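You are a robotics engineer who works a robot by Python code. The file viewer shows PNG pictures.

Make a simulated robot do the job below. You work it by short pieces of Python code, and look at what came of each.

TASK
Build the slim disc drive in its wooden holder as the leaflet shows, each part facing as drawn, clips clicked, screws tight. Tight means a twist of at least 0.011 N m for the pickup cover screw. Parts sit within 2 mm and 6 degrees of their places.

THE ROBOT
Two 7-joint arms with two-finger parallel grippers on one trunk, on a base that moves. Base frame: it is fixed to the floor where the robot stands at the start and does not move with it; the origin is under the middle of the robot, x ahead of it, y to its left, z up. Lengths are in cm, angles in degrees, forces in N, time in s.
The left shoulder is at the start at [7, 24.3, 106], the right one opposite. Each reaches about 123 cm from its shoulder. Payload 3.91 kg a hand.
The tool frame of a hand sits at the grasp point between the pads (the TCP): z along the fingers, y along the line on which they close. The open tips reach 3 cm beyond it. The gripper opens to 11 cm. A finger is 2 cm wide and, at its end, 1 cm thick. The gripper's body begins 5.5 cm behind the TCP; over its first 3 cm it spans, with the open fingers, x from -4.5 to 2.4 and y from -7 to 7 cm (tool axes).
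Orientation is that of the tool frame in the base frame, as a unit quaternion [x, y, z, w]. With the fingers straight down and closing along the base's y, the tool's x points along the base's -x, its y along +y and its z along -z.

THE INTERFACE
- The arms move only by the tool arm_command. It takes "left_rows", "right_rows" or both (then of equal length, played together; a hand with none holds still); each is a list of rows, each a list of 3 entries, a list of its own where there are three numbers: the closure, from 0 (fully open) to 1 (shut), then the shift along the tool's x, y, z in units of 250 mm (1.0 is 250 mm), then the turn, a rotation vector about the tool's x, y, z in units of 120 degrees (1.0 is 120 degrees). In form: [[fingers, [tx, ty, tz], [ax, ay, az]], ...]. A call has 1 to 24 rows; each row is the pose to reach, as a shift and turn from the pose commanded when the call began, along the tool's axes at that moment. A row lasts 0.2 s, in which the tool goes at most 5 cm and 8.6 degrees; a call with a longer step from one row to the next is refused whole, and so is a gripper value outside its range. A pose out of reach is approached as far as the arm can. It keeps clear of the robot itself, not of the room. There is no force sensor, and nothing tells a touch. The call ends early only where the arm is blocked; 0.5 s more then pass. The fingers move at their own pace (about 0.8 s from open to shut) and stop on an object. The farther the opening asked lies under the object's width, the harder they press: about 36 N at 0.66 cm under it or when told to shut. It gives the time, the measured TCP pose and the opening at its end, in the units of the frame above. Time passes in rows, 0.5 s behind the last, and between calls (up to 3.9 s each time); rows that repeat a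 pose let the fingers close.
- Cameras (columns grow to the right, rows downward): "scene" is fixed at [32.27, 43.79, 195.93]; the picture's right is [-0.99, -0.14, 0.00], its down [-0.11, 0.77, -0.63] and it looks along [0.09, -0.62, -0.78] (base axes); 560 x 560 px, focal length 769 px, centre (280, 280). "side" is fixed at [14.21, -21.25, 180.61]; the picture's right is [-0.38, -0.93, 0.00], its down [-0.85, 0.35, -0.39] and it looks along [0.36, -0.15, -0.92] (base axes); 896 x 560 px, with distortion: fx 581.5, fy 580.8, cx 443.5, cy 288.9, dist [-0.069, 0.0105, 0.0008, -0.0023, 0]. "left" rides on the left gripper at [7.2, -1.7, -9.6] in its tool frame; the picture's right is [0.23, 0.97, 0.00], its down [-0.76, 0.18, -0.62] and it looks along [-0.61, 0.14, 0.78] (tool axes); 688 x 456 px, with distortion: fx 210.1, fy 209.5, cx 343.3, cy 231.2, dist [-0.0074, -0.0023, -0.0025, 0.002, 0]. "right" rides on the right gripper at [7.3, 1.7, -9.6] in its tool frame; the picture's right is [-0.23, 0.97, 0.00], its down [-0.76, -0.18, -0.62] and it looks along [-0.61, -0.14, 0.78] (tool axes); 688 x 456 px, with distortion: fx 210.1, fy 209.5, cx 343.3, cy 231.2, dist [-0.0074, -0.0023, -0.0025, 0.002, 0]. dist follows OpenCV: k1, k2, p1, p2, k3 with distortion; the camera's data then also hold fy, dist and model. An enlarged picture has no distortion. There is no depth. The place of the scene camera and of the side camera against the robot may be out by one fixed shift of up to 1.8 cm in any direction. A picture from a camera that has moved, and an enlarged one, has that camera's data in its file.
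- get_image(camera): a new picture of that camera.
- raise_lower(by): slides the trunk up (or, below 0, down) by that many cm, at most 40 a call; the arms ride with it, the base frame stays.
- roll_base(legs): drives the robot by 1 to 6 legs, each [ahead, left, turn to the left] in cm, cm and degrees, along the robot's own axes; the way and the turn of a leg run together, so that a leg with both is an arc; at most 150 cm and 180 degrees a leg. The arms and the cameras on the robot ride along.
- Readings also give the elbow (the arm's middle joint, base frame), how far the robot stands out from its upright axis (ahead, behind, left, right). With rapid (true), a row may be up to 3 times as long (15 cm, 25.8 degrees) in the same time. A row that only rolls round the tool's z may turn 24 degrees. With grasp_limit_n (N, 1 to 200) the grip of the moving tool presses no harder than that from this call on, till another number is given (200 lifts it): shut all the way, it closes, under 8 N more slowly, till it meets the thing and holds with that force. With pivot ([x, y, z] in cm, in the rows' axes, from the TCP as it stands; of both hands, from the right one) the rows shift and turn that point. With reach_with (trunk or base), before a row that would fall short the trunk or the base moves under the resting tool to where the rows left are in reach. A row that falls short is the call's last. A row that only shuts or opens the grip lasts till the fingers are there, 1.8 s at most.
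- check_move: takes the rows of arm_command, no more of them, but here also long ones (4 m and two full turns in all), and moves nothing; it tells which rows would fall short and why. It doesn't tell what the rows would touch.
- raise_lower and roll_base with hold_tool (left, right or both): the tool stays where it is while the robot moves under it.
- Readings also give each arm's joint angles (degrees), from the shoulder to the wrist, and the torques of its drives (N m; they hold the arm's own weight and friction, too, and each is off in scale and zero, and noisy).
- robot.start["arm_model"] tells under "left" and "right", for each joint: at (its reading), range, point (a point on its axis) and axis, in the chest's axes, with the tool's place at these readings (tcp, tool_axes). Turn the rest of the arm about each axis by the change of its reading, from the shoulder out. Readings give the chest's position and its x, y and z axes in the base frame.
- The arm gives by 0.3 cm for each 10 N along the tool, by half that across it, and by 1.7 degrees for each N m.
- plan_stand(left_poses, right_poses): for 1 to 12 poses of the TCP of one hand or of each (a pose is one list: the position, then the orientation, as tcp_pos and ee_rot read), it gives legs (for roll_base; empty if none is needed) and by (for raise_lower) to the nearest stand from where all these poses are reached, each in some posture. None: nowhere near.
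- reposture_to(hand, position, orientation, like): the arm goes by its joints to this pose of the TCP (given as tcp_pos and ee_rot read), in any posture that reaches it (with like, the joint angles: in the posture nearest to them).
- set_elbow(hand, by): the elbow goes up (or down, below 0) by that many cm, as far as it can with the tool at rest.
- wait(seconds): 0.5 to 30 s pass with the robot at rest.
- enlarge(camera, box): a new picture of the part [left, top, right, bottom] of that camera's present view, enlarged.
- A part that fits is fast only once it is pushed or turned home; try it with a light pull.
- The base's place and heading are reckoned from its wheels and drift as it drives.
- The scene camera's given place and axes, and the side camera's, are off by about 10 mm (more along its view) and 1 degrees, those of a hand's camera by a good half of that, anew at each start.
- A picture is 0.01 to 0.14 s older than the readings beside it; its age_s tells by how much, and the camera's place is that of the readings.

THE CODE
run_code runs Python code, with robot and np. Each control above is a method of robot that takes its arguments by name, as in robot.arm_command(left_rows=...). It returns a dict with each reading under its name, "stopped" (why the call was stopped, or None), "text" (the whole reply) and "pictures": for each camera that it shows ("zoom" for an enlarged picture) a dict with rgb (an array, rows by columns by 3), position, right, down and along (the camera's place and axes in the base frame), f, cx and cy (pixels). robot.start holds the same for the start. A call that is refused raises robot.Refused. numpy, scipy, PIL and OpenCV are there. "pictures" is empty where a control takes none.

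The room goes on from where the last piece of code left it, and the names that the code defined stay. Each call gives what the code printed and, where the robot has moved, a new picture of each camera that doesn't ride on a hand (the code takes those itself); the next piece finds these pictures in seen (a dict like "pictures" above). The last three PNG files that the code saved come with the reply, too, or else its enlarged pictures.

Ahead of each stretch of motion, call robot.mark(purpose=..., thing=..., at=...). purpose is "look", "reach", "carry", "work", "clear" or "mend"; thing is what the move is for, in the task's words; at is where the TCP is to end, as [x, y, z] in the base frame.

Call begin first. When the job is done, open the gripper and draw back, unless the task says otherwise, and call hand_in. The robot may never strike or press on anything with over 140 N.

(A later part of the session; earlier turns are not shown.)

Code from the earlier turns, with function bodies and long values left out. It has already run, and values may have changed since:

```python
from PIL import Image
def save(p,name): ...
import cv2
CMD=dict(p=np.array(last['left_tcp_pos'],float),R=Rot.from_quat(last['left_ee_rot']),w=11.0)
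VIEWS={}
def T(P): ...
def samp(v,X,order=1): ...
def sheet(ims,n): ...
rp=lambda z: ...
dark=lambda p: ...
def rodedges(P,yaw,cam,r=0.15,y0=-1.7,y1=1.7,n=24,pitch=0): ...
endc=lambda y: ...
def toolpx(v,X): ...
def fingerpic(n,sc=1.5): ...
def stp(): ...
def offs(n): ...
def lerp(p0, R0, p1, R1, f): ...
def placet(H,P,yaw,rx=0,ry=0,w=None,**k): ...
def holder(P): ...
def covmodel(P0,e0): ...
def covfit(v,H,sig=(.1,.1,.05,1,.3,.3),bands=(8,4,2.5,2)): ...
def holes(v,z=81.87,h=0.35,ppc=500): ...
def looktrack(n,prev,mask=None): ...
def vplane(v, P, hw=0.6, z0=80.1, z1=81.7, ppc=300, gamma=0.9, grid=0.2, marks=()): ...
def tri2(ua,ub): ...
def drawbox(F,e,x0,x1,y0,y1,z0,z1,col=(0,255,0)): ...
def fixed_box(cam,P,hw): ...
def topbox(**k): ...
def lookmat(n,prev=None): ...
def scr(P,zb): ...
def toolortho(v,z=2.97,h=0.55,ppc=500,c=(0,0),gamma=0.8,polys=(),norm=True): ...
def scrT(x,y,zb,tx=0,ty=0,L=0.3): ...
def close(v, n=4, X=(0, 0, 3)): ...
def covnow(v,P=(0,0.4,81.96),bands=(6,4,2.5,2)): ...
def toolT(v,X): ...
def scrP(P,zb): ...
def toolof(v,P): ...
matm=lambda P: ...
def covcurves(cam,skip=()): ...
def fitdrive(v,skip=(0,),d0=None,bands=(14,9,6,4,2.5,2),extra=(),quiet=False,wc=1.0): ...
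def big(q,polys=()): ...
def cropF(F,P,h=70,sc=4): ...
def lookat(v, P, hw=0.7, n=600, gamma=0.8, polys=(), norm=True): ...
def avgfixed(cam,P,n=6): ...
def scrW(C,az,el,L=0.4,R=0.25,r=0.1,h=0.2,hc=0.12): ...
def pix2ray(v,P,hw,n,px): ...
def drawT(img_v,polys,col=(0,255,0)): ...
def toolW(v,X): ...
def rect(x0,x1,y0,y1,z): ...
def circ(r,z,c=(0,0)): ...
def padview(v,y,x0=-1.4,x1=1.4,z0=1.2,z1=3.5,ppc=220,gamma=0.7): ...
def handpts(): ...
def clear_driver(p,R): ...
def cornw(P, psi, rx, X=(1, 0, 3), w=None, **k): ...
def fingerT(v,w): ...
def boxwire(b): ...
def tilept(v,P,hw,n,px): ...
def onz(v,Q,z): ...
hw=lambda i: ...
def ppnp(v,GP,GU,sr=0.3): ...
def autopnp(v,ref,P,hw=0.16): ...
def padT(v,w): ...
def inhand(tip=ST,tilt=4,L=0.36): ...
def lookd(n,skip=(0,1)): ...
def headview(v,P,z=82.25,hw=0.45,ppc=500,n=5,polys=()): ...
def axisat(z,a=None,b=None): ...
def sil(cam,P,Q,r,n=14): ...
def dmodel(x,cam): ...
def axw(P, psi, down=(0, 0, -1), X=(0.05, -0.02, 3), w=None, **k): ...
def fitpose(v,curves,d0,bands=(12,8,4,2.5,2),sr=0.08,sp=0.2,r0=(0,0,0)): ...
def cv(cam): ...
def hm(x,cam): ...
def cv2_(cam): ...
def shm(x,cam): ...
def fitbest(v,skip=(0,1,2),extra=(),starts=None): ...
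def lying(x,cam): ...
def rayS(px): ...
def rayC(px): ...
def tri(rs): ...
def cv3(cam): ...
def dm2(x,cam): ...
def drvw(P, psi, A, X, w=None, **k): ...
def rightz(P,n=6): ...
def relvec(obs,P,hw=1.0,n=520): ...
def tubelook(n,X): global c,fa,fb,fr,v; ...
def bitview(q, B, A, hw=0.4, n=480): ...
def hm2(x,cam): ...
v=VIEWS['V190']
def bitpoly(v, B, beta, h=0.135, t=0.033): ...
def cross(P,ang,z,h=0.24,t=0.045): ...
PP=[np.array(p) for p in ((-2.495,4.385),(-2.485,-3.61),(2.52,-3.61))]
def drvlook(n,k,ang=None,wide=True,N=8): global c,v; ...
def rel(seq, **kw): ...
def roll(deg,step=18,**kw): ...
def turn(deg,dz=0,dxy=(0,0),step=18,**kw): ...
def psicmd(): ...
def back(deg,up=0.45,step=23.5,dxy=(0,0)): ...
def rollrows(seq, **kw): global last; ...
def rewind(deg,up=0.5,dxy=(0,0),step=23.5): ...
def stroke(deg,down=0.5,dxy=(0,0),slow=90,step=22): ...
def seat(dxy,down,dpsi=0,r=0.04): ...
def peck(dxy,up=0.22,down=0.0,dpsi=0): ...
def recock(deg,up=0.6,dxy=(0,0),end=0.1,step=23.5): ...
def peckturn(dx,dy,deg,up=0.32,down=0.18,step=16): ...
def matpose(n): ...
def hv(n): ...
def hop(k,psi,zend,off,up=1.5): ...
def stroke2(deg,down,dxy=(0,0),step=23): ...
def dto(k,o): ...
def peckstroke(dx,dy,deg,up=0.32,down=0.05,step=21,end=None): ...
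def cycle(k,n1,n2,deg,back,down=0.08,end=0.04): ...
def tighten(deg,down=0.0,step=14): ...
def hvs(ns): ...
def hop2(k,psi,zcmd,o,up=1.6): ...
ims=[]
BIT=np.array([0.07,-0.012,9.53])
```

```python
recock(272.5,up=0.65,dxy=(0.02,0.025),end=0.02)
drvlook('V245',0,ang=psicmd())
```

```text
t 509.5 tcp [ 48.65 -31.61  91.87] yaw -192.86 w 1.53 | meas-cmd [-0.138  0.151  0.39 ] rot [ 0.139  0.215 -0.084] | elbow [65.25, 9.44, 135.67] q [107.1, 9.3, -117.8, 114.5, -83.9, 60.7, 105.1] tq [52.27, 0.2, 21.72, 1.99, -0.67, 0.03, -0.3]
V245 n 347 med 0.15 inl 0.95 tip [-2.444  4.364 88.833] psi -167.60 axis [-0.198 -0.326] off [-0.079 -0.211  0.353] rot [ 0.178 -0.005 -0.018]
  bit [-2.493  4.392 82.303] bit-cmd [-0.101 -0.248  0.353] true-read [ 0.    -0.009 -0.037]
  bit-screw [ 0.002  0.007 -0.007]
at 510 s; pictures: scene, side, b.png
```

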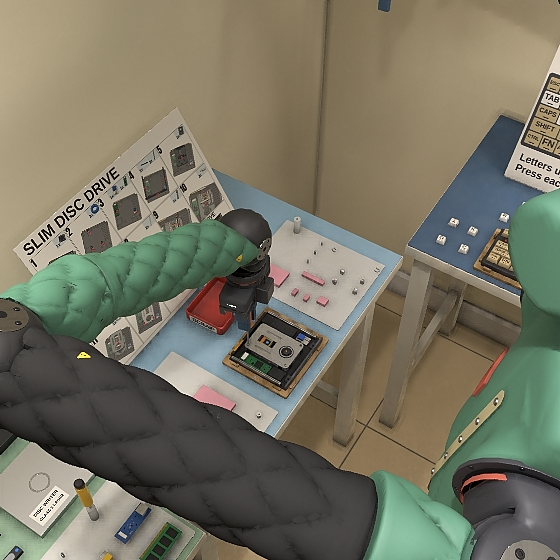

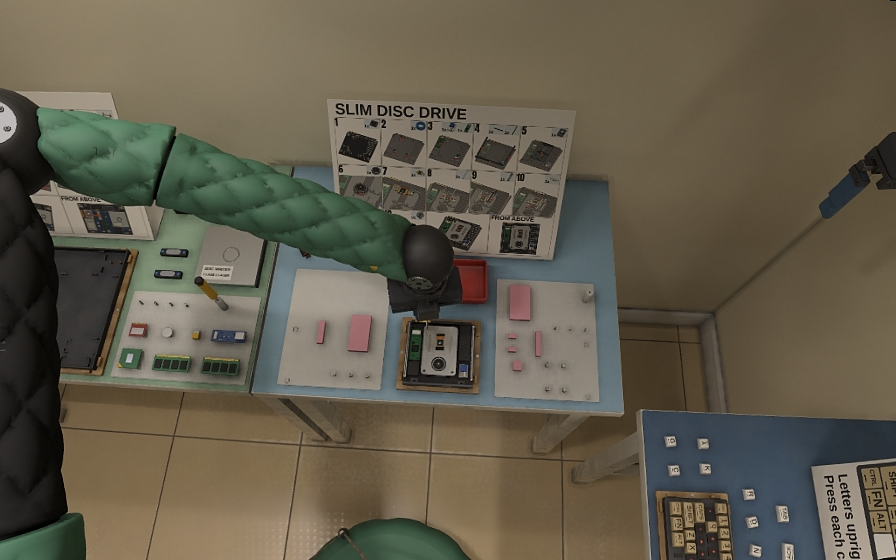

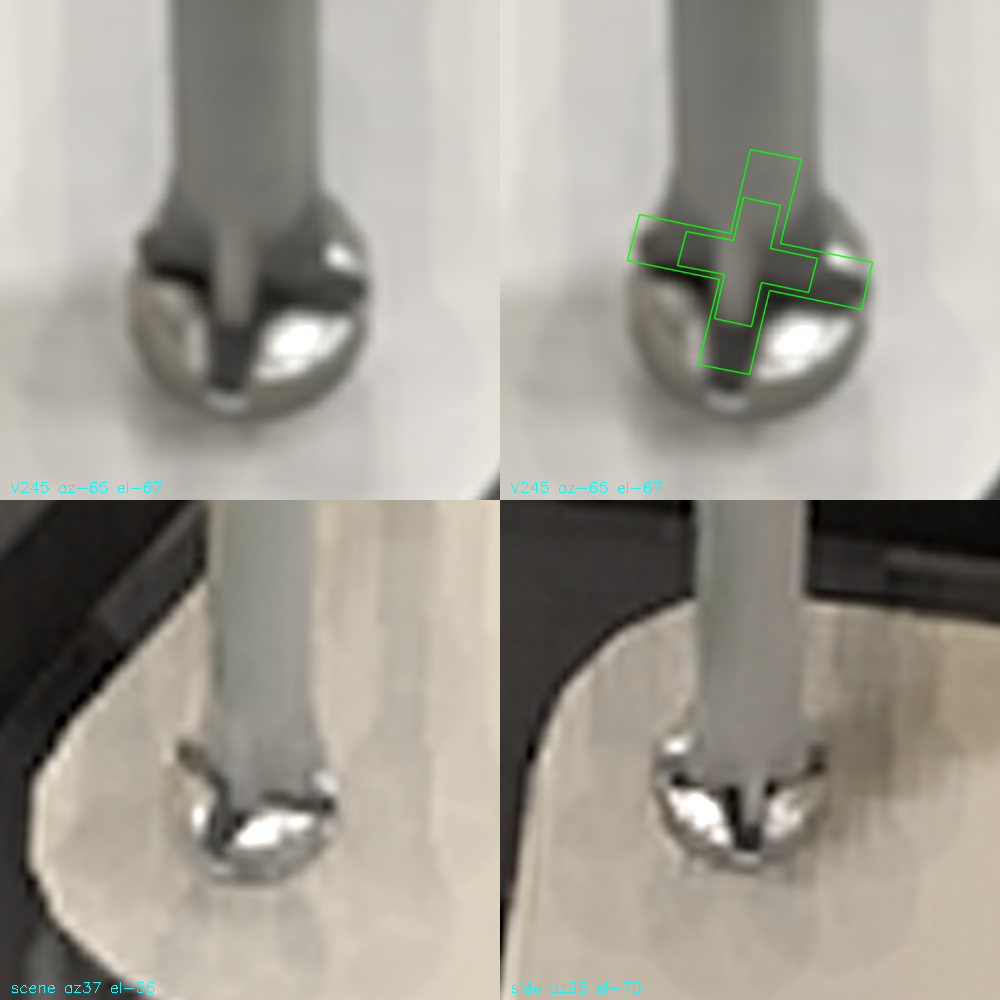

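```python
def cycle2(k,n1,n2,deg,back,down=0.06,end=0.03,dxy=(0,0),dback=(0,0)):
    a_=[6.0,20.0]; n=int(np.ceil((deg-8-20)/21)); a_+=list(np.linspace(20,deg-8,n+1)[1:])+[deg]
    rollrows([(dxy[0],dxy[1],-down,x) for x in a_])
    drvlook(n1,k,ang=psicmd()+2)
    a=Image.open('b.png').copy()
    b=toolT(v,BIT)-np.r_[PP[k],82.31]
    if np.hypot(b[0],b[1])<0.09:
        recock(back,up=0.65,dxy=dback,end=end)
        drvlook(n2,k,ang=psicmd())
        a.save('a.png')
cycle2(0,'V246','V247',272.5,272.5,down=0.04,dxy=(-0.02,0.0),dback=(0.0,0.02))
```

```text
t 513.0 tcp [ 48.86 -31.59  91.78] yaw -105.27 w 1.53 | meas-cmd [0.063 0.152 0.34 ] rot [ 0.134  0.391 -0.001] | elbow [67.12, 11.49, 130.57] q [101.1, 12.0, -112.3, 114.4, -88.1, 67.3, -167.0] tq [54.14, 0.06, 26.33, 1.84, -0.36, 0.5, -0.35]
V246 n 510 med 0.37 inl 0.85 tip [-2.447  4.471 88.674] psi -80.05 axis [-0.07  -0.438] off [-0.062 -0.104  0.234] rot [ 0.115 -0.025 -0.049]
  bit [-2.522  4.398 82.145] bit-cmd [-0.07  -0.153  0.235] true-read [ 0.1   -0.074 -0.106]
  bit-screw [-0.027  0.013 -0.165]
t 516.7 tcp [ 48.74 -31.54  92.05] yaw -192.74 w 1.53 | meas-cmd [-0.075  0.211  0.58 ] rot [-0.038 -0.342  0.03 ] | elbow [64.7, 9.3, 136.54] q [108.6, 8.6, -119.1, 114.7, -83.4, 59.0, 105.4] tq [47.92, -0.42, 17.96, 0.62, -0.13, 0.0, -0.39]
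V247 n 350 med 0.17 inl 0.92 tip [-2.424  4.364 89.027] psi -167.46 axis [-0.143  0.31 ] off [-0.039 -0.231  0.557] rot [ 0.035 -0.     0.009]
  bit [-2.467  4.465 82.497] bit-cmd [-0.055 -0.195  0.557] true-read [ 0.126 -0.09  -0.023]
  bit-screw [0.028 0.08  0.187]
at 517 s; pictures: scene, side, b.png, a.png
```

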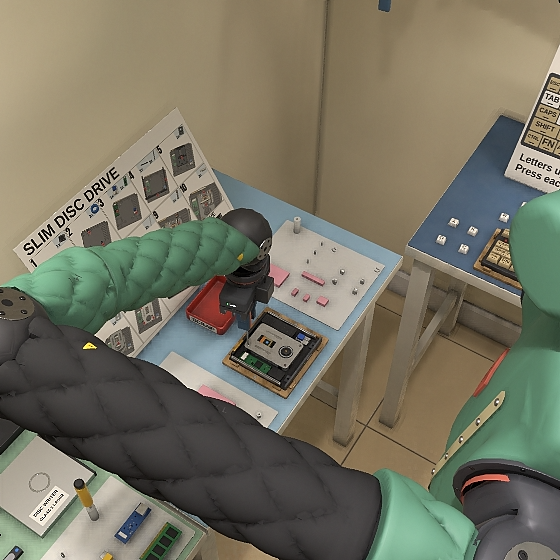

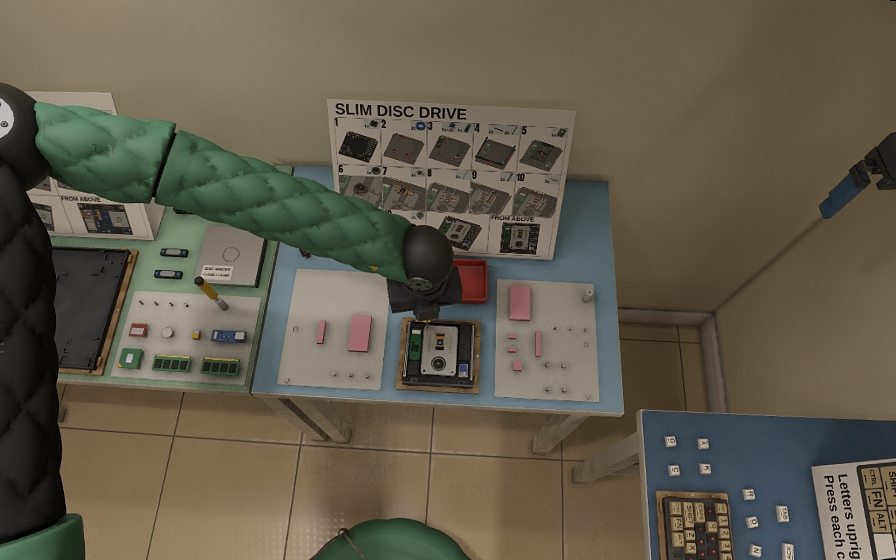

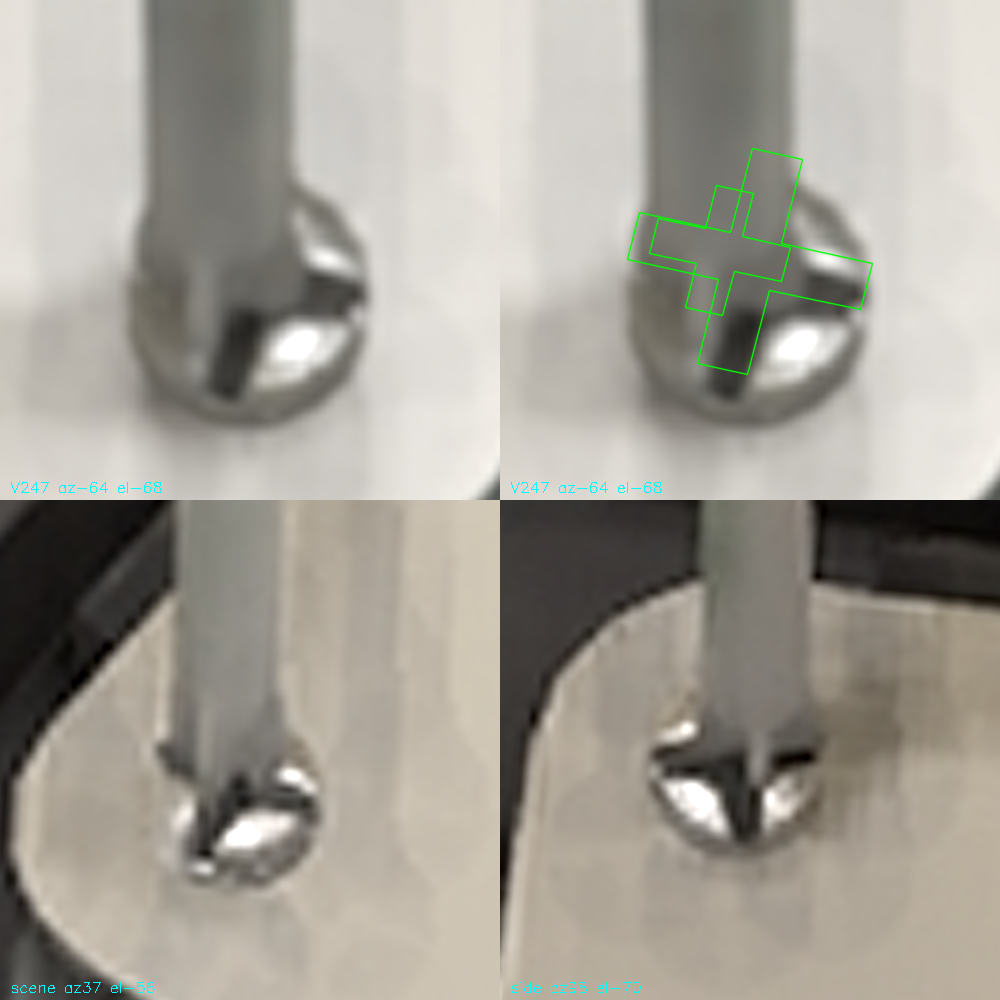

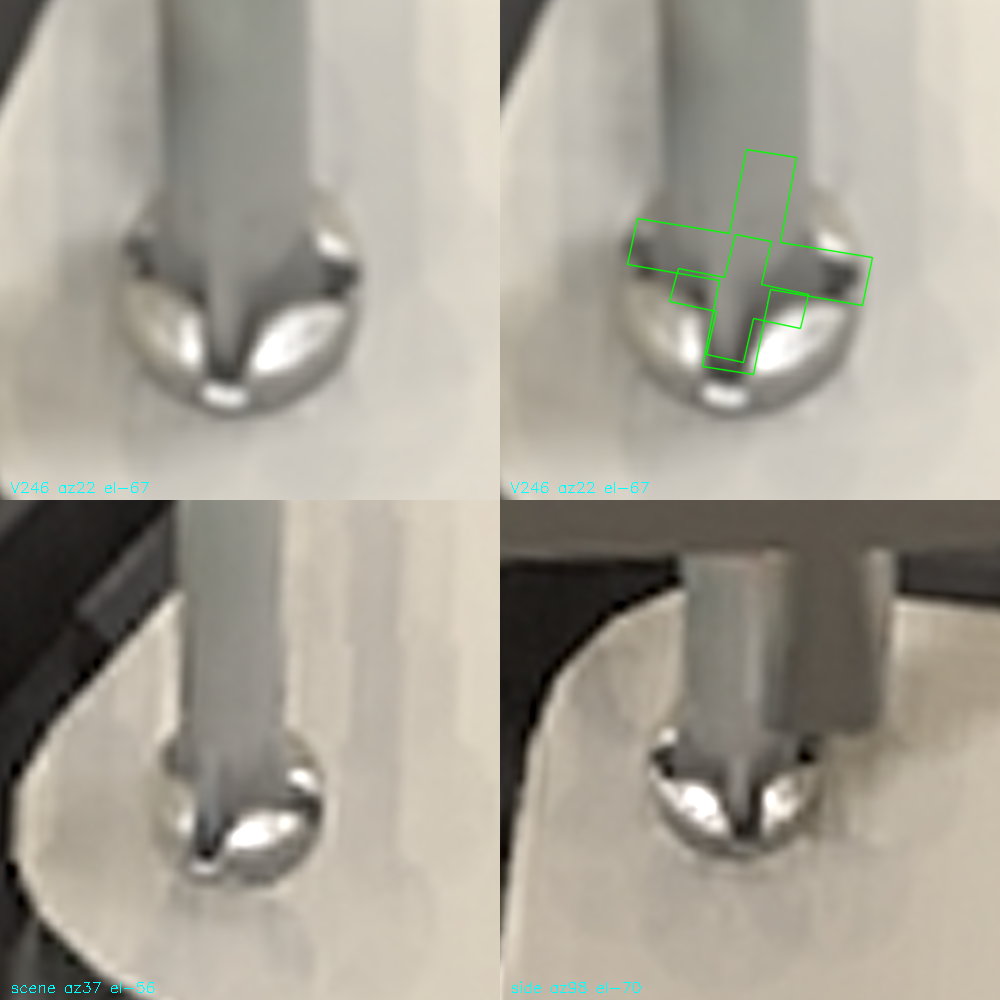

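```python
hvs(['V243','V245','V246','V247','V244','V222'])
ims=[]
for n in ['V245','V246','V247']:
    q=VIEWS[n]; H,Wd=q['rgb'].shape[:2]
    # side-on picture of the handle in the tool frame
    ys=np.linspace(1.6,-1.6,320); zs=np.linspace(-1.5,10.5,1200); Y,Z=np.meshgrid(ys,zs); G=np.stack([np.full_like(Y,0.08),Y,Z],-1).reshape(-1,3)
    o=samp(q,(q['tp']+q['tR'].apply(G)).reshape(Y.shape+(3,))); o=np.clip(255*(o/255.)**0.7,0,255).astype(np.uint8).copy()
    for z in range(-1,11): cv2.line(o,(0,int((z+1.5)*100)),(25,int((z+1.5)*100)),(255,255,0),1); cv2.putText(o,str(z),(28,int((z+1.5)*100)+4),0,0.5,(255,255,0),1)
    ims.append(o)
save(np.hstack(ims),'a.png')
```

```text
at 517 s; pictures: c.png, a.png
```

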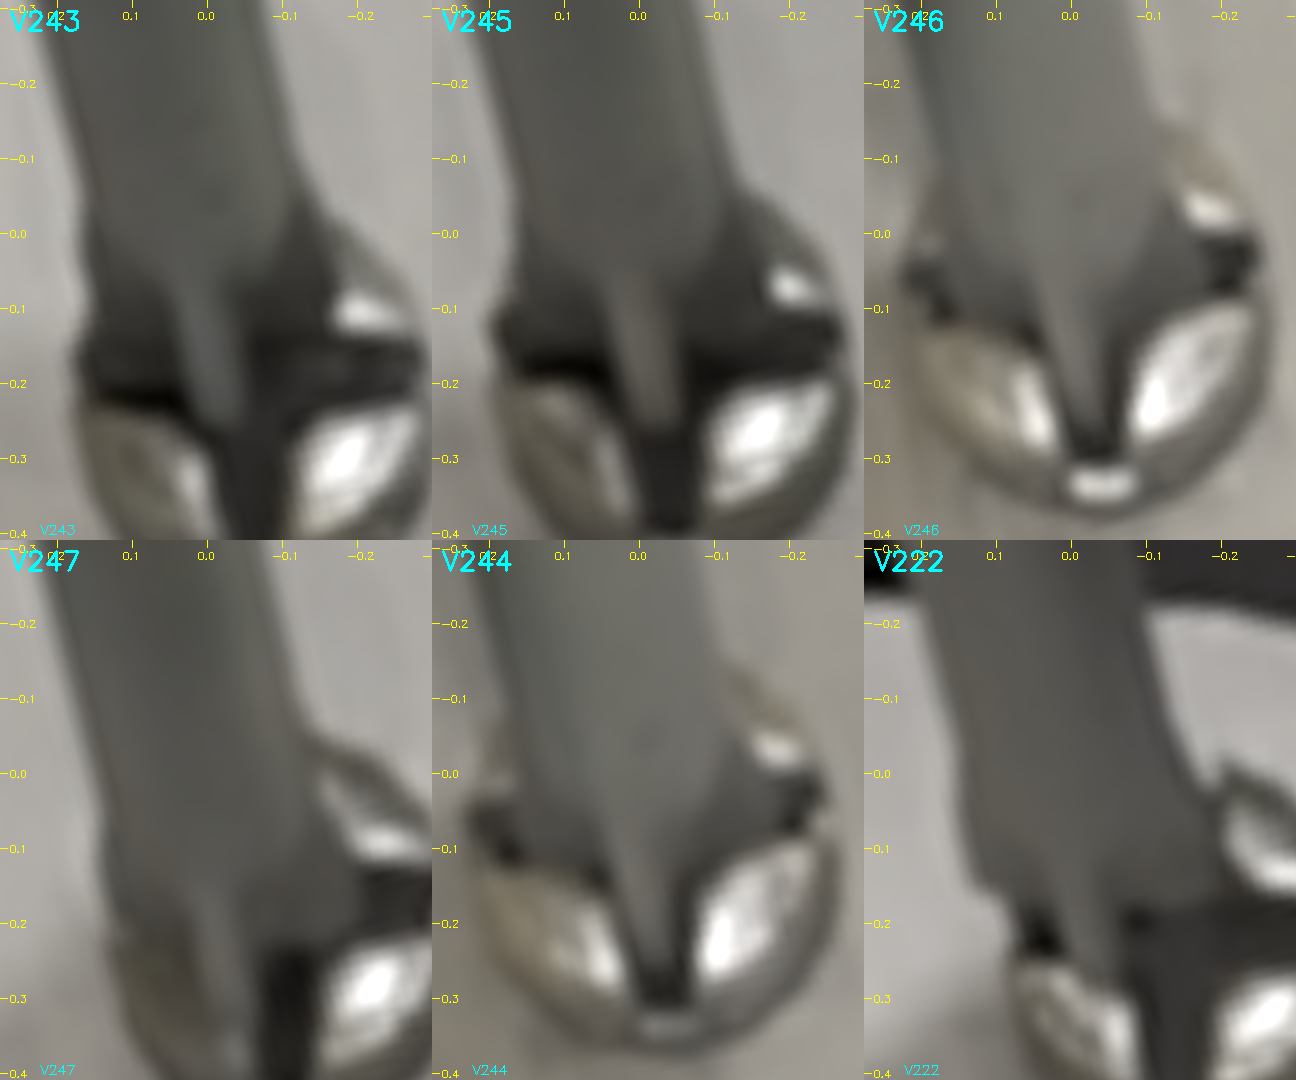

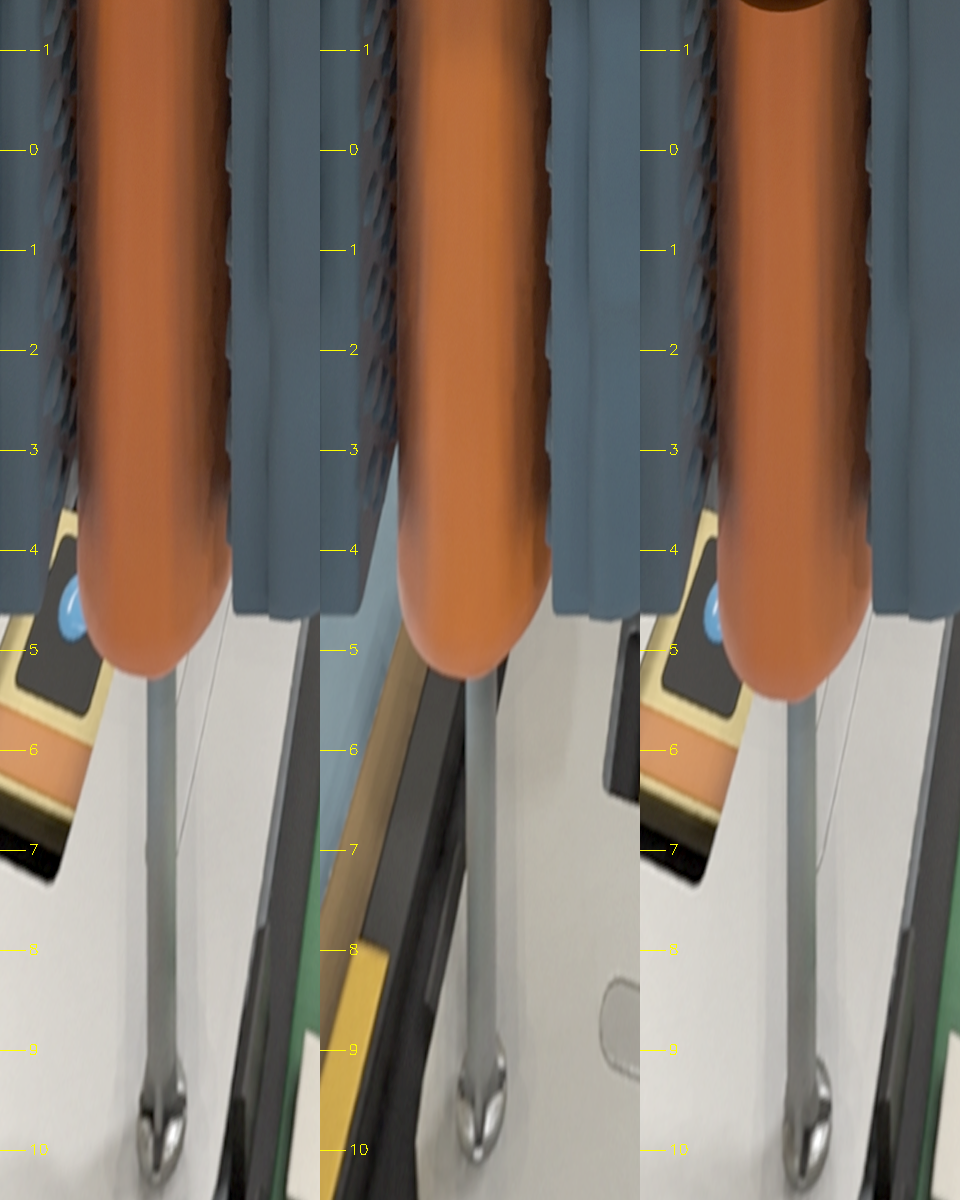

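```python
BIT=np.array([0.07,-0.012,9.74])
print(T(CMD['p'])[:2]-PP[0])
def peckstroke2(dx,dy,deg,up,zend,step=21,end=None):
    a=[6.0,20.0]; n=int(np.ceil((deg-8-20)/step)); a+=list(np.linspace(20,deg-8,n+1)[1:])+[deg]
    e=np.array([dx,dy]) if end is None else np.array(end,float)
    rows=[(dx*0.3,dy*0.3,up,0),(dx,dy,up,0),(dx,dy,zend+(up-zend)*0.33,0)]
    for x in a:
        f=min(1,max(0,(x-6)/50)); q=np.array([dx,dy])*(1-f)+e*f
        rows.append((q[0],q[1],zend,x))
    return rows
rollrows(peckstroke2(-0.02,-0.02,272.5,0.52,0.15,end=(-0.01,-0.03)))
drvlook('V248',0,ang=psicmd()+2)
```

```text
[0.11 0.21]
t 520.8 tcp [ 48.67 -31.58  91.92] yaw -105.69 w 1.53 | meas-cmd [-0.122  0.149  0.3  ] rot [-0.364 -0.278 -0.414] | elbow [66.95, 11.39, 130.87] q [101.6, 11.9, -112.7, 114.9, -88.7, 66.7, -166.6] tq [50.29, -0.76, 22.45, 4.41, 0.03, 0.29, -0.33]
V248 n 512 med 0.39 inl 0.87 tip [-2.467  4.378 88.866] psi -80.34 axis [0.126 0.323] off [-0.072 -0.187  0.246] rot [0.113 0.039 0.076]
  bit [-2.519  4.393 82.126] bit-cmd [-0.057 -0.148  0.246] true-read [-0.001 -0.034 -0.054]
  bit-screw [-0.024  0.008 -0.184]
at 521 s; pictures: scene, side, b.png
```

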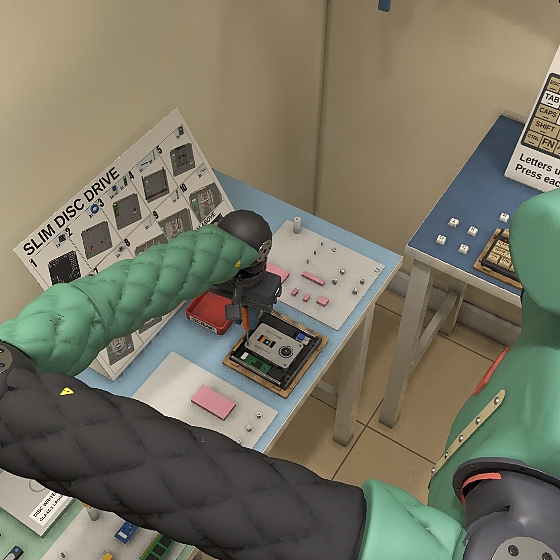

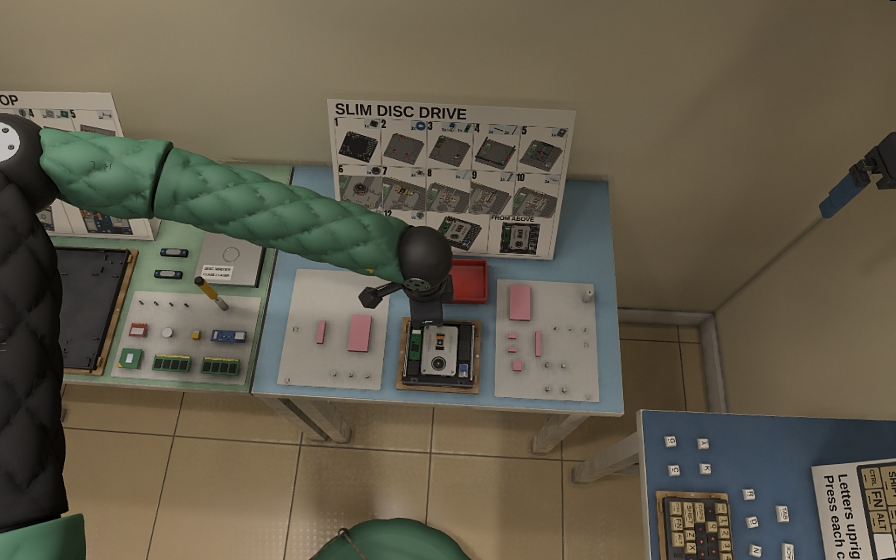

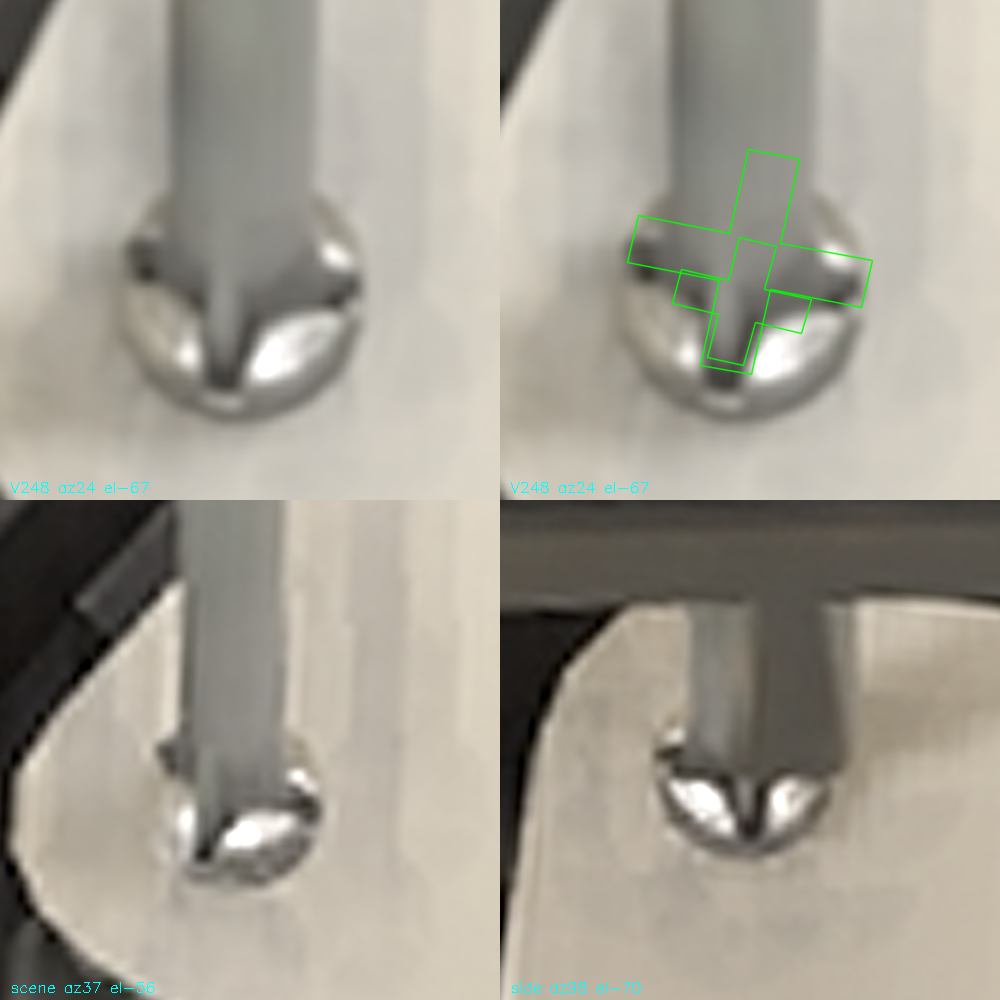

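```python
recock(272,up=0.68,dxy=(0.0,0.025),end=0.02)
drvlook('V249',0,ang=psicmd())
```

```text
t 524.3 tcp [ 48.82 -31.72  92.08] yaw -193.44 w 1.53 | meas-cmd [0.005 0.02  0.44 ] rot [ 0.241  0.087 -0.166] | elbow [64.53, 8.49, 137.89] q [109.7, 8.0, -120.1, 114.5, -81.7, 57.8, 104.0] tq [52.86, 1.3, 21.65, 0.25, -0.46, -0.09, -0.55]
V249 n 341 med 0.14 inl 0.93 tip [-2.45   4.436 89.011] psi -168.14 axis [-0.279 -0.248] off [-0.055 -0.154  0.371] rot [0.117 0.018 0.023]
  bit [-2.509  4.473 82.271] bit-cmd [-0.088 -0.183  0.371] true-read [-0.026 -0.14  -0.069]
  bit-screw [-0.014  0.088 -0.039]
at 524 s; pictures: scene, side, b.png
```

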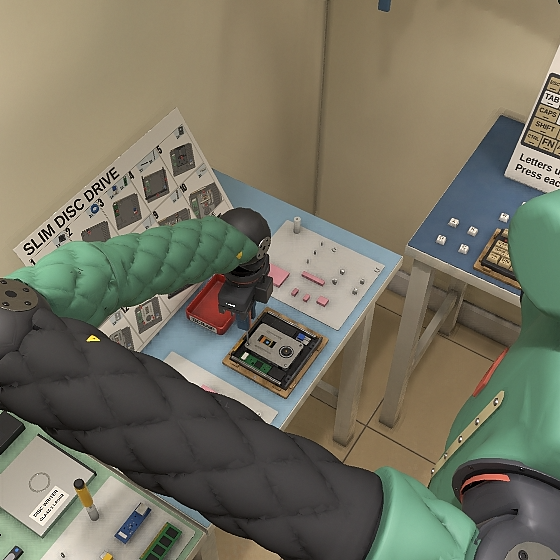

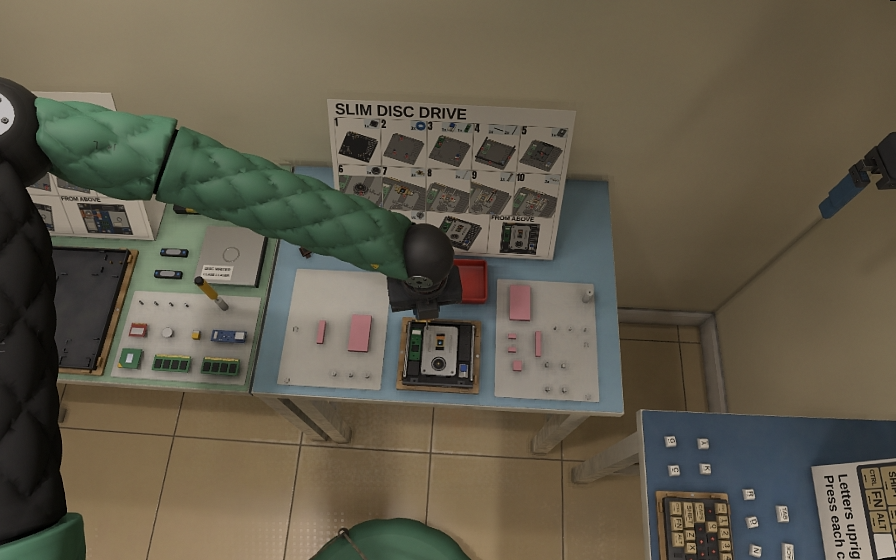

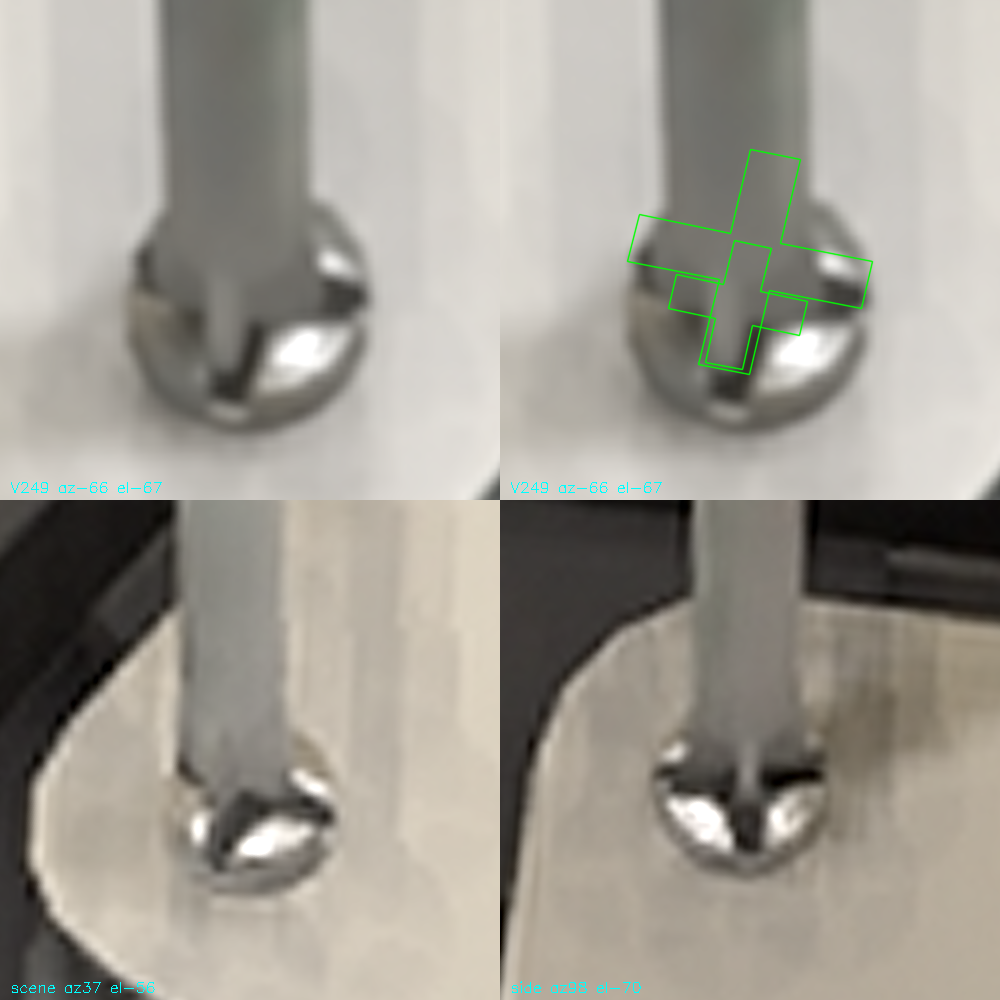

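```python
cycle2(0,'V250','V251',272,272,down=0.05,end=0.02,dxy=(0.0,-0.035),dback=(0.0,0.0))
```

```text
t 527.8 tcp [ 48.74 -31.64  91.99] yaw -105.69 w 1.53 | meas-cmd [-0.043  0.085  0.4  ] rot [-0.273 -0.209 -0.414] | elbow [66.75, 11.6, 131.41] q [101.9, 11.7, -113.2, 114.8, -88.3, 66.2, -166.8] tq [50.89, 0.12, 22.66, 3.73, -0.25, 0.83, -0.38]
V250 n 511 med 0.41 inl 0.85 tip [-2.459  4.391 88.841] psi -80.41 axis [0.056 0.213] off [-0.064 -0.164  0.251] rot [0.133 0.039 0.004]
  bit [-2.519  4.393 82.101] bit-cmd [-0.057 -0.138  0.251] true-read [-0.014 -0.104 -0.149]
  bit-screw [-0.024  0.008 -0.209]
t 531.3 tcp [ 48.79 -31.45  92.05] yaw -193.33 w 1.53 | meas-cmd [0.007 0.275 0.44 ] rot [ 0.241  0.087 -0.052] | elbow [63.94, 7.74, 138.82] q [111.1, 7.1, -121.6, 114.6, -80.9, 55.9, 103.9] tq [51.02, 0.53, 19.13, 0.81, -0.35, 0.07, -0.59]
V251 n 350 med 0.15 inl 0.94 tip [-2.502  4.445 88.967] psi -168.06 axis [-0.198 -0.174] off [-0.107 -0.11   0.357] rot [ 0.013 -0.014 -0.01 ]
  bit [-2.551  4.49  82.227] bit-cmd [-0.13  -0.131  0.357] true-read [ 0.154  0.01  -0.083]
  bit-screw [-0.056  0.105 -0.083]
at 531 s; pictures: scene, side, b.png, a.png
```

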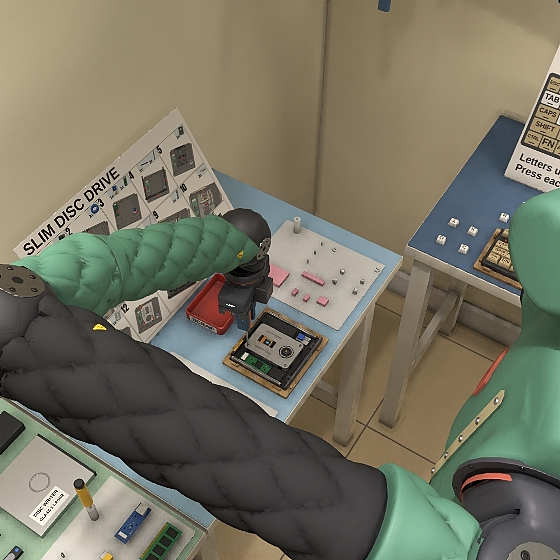

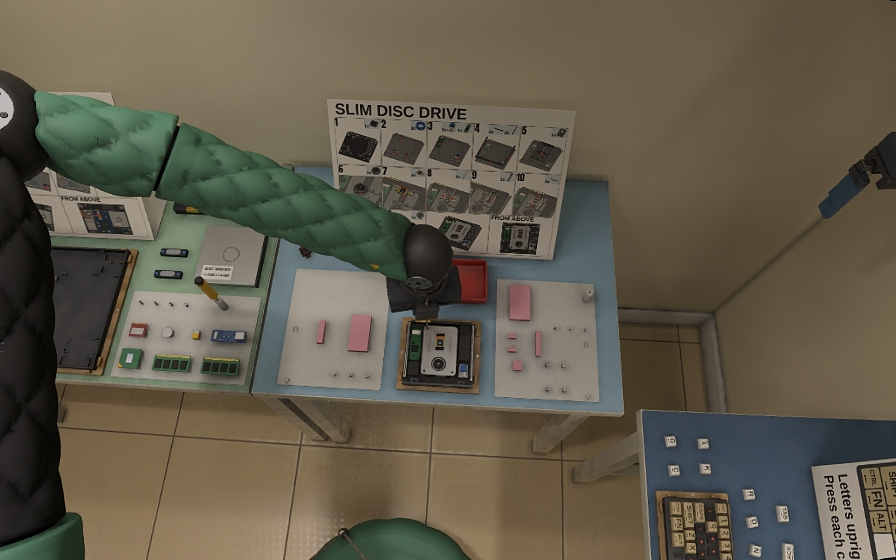

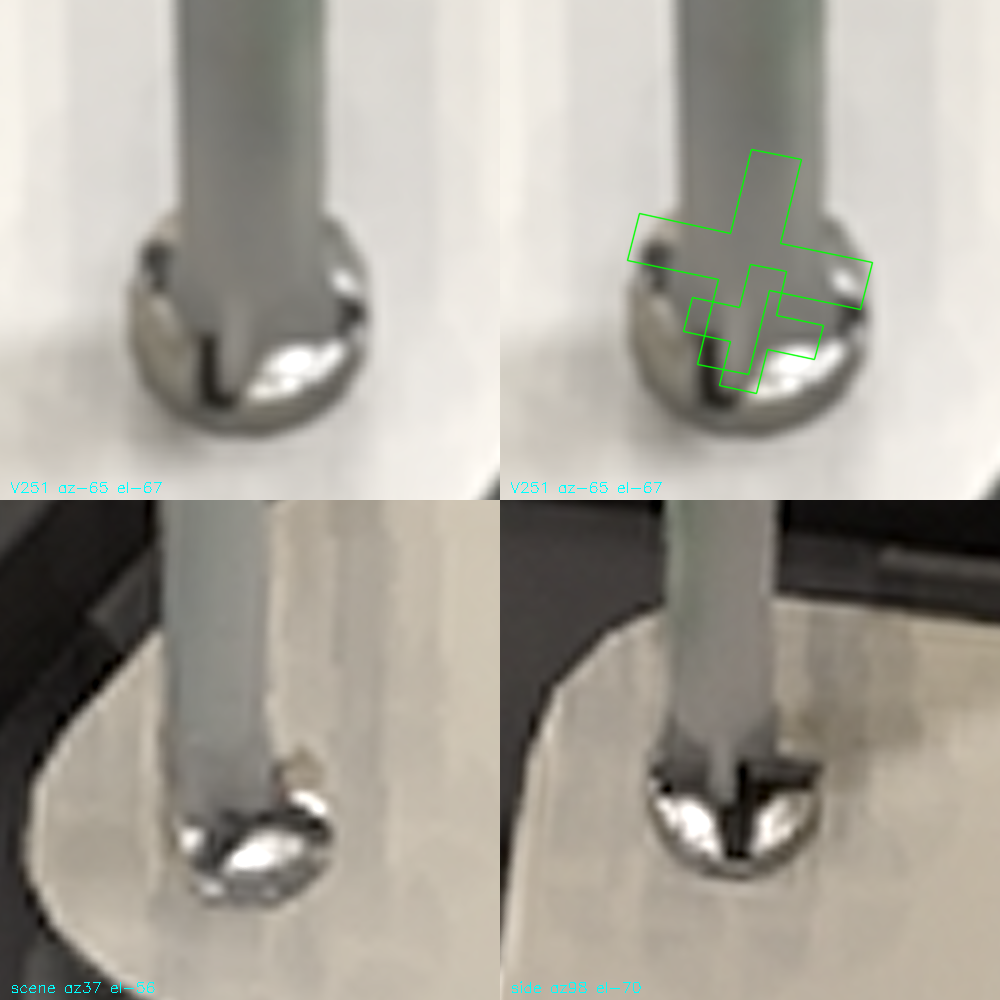

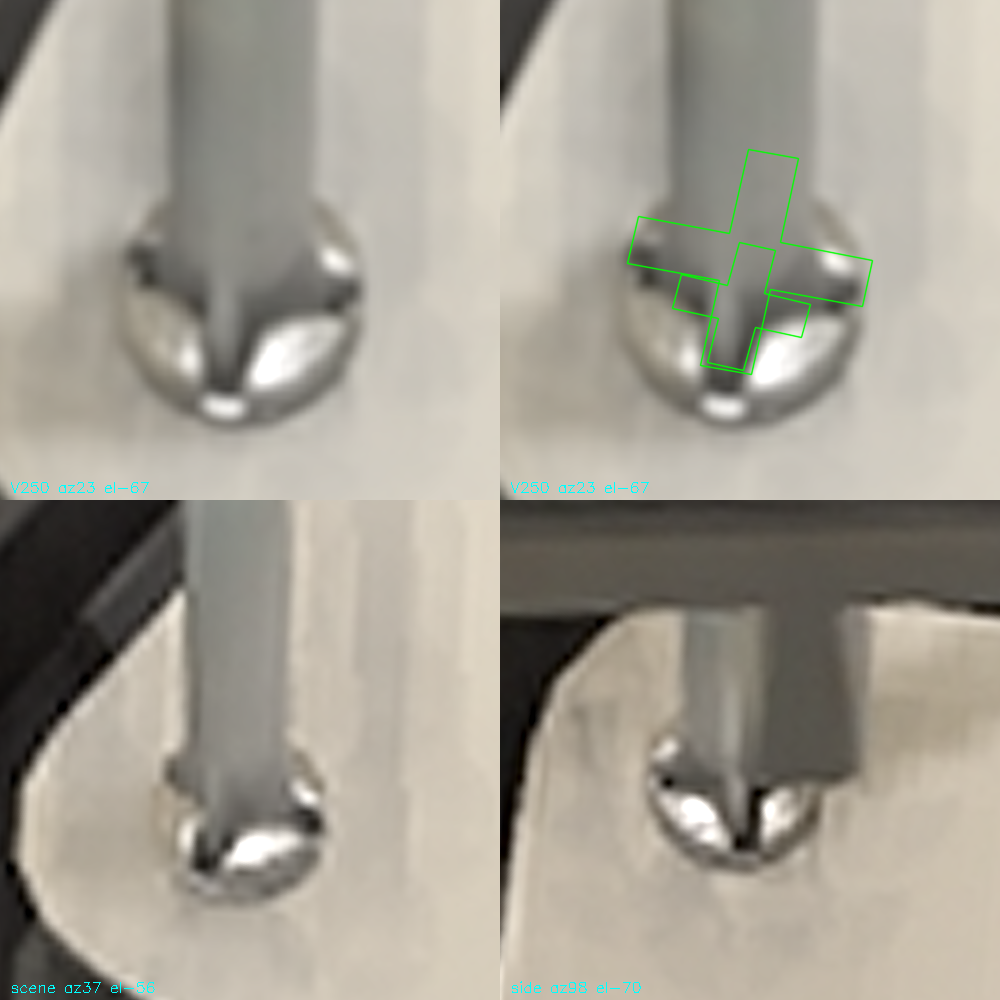

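```python
print(T(CMD['p'])[:2]-PP[0])
rollrows(peckstroke2(0.025,-0.045,272,0.36,-0.05,end=(0.0,-0.01)))
drvlook('V252',0,ang=psicmd()+2)
```

```text
[0.1  0.17]
t 535.4 tcp [ 48.77 -31.55  91.92] yaw -105.27 w 1.53 | meas-cmd [-0.004  0.171  0.36 ] rot [ 0.091  0.07  -0.001] | elbow [66.39, 11.09, 131.53] q [102.7, 11.4, -113.5, 114.6, -87.2, 65.9, -166.7] tq [52.7, 0.14, 23.58, 1.17, -0.5, 0.07, -0.39]
V252 n 509 med 0.38 inl 0.86 tip [-2.429  4.439 88.807] psi -80.05 axis [-0.174 -0.142] off [-0.034 -0.106  0.247] rot [ 0.127 -0.015 -0.052]
  bit [-2.516  4.398 82.067] bit-cmd [-0.054 -0.123  0.247] true-read [ 0.121 -0.024 -0.113]
  bit-screw [-0.021  0.013 -0.243]
at 535 s; pictures: scene, side, b.png
```

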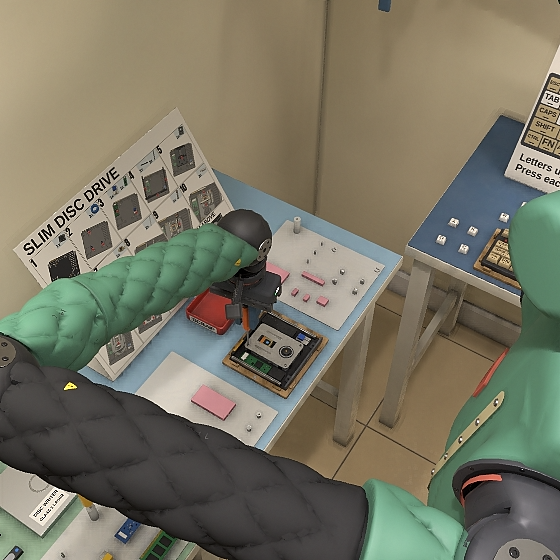

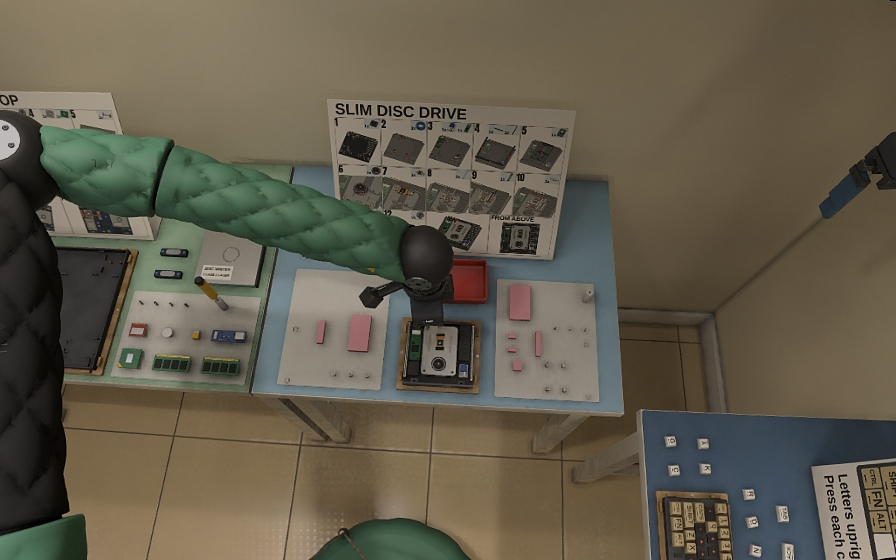

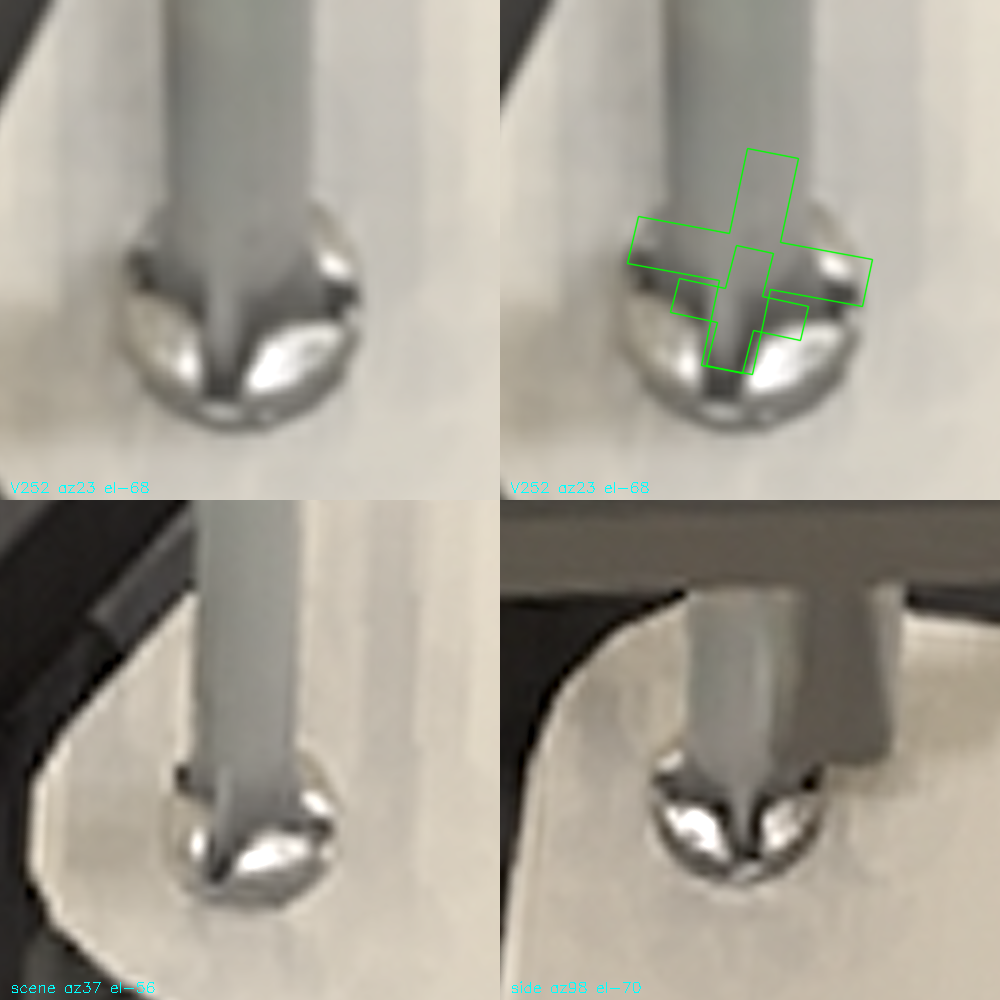

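```python
recock(272.5,up=0.68,dxy=(0.01,-0.025),end=0.02)
drvlook('V253',0,ang=psicmd())
```

```text
t 539.1 tcp [ 48.83 -31.55  92.05] yaw -193.09 w 1.53 | meas-cmd [0.083 0.169 0.47 ] rot [-0.101  0.127 -0.311] | elbow [63.27, 7.6, 139.68] q [112.4, 6.4, -122.9, 114.8, -80.0, 54.1, 104.1] tq [50.27, 1.54, 20.34, 0.69, -0.21, 0.29, -0.37]
V253 n 351 med 0.18 inl 0.95 tip [-2.527  4.311 88.933] psi -167.63 axis [ 0.041 -0.076] off [-0.142 -0.209  0.353] rot [ 0.096 -0.04   0.182]
  bit [-2.549  4.368 82.193] bit-cmd [-0.137 -0.218  0.353] true-read [ 0.038 -0.208 -0.117]
  bit-screw [-0.054 -0.017 -0.117]
at 539 s; pictures: scene, side, b.png
```

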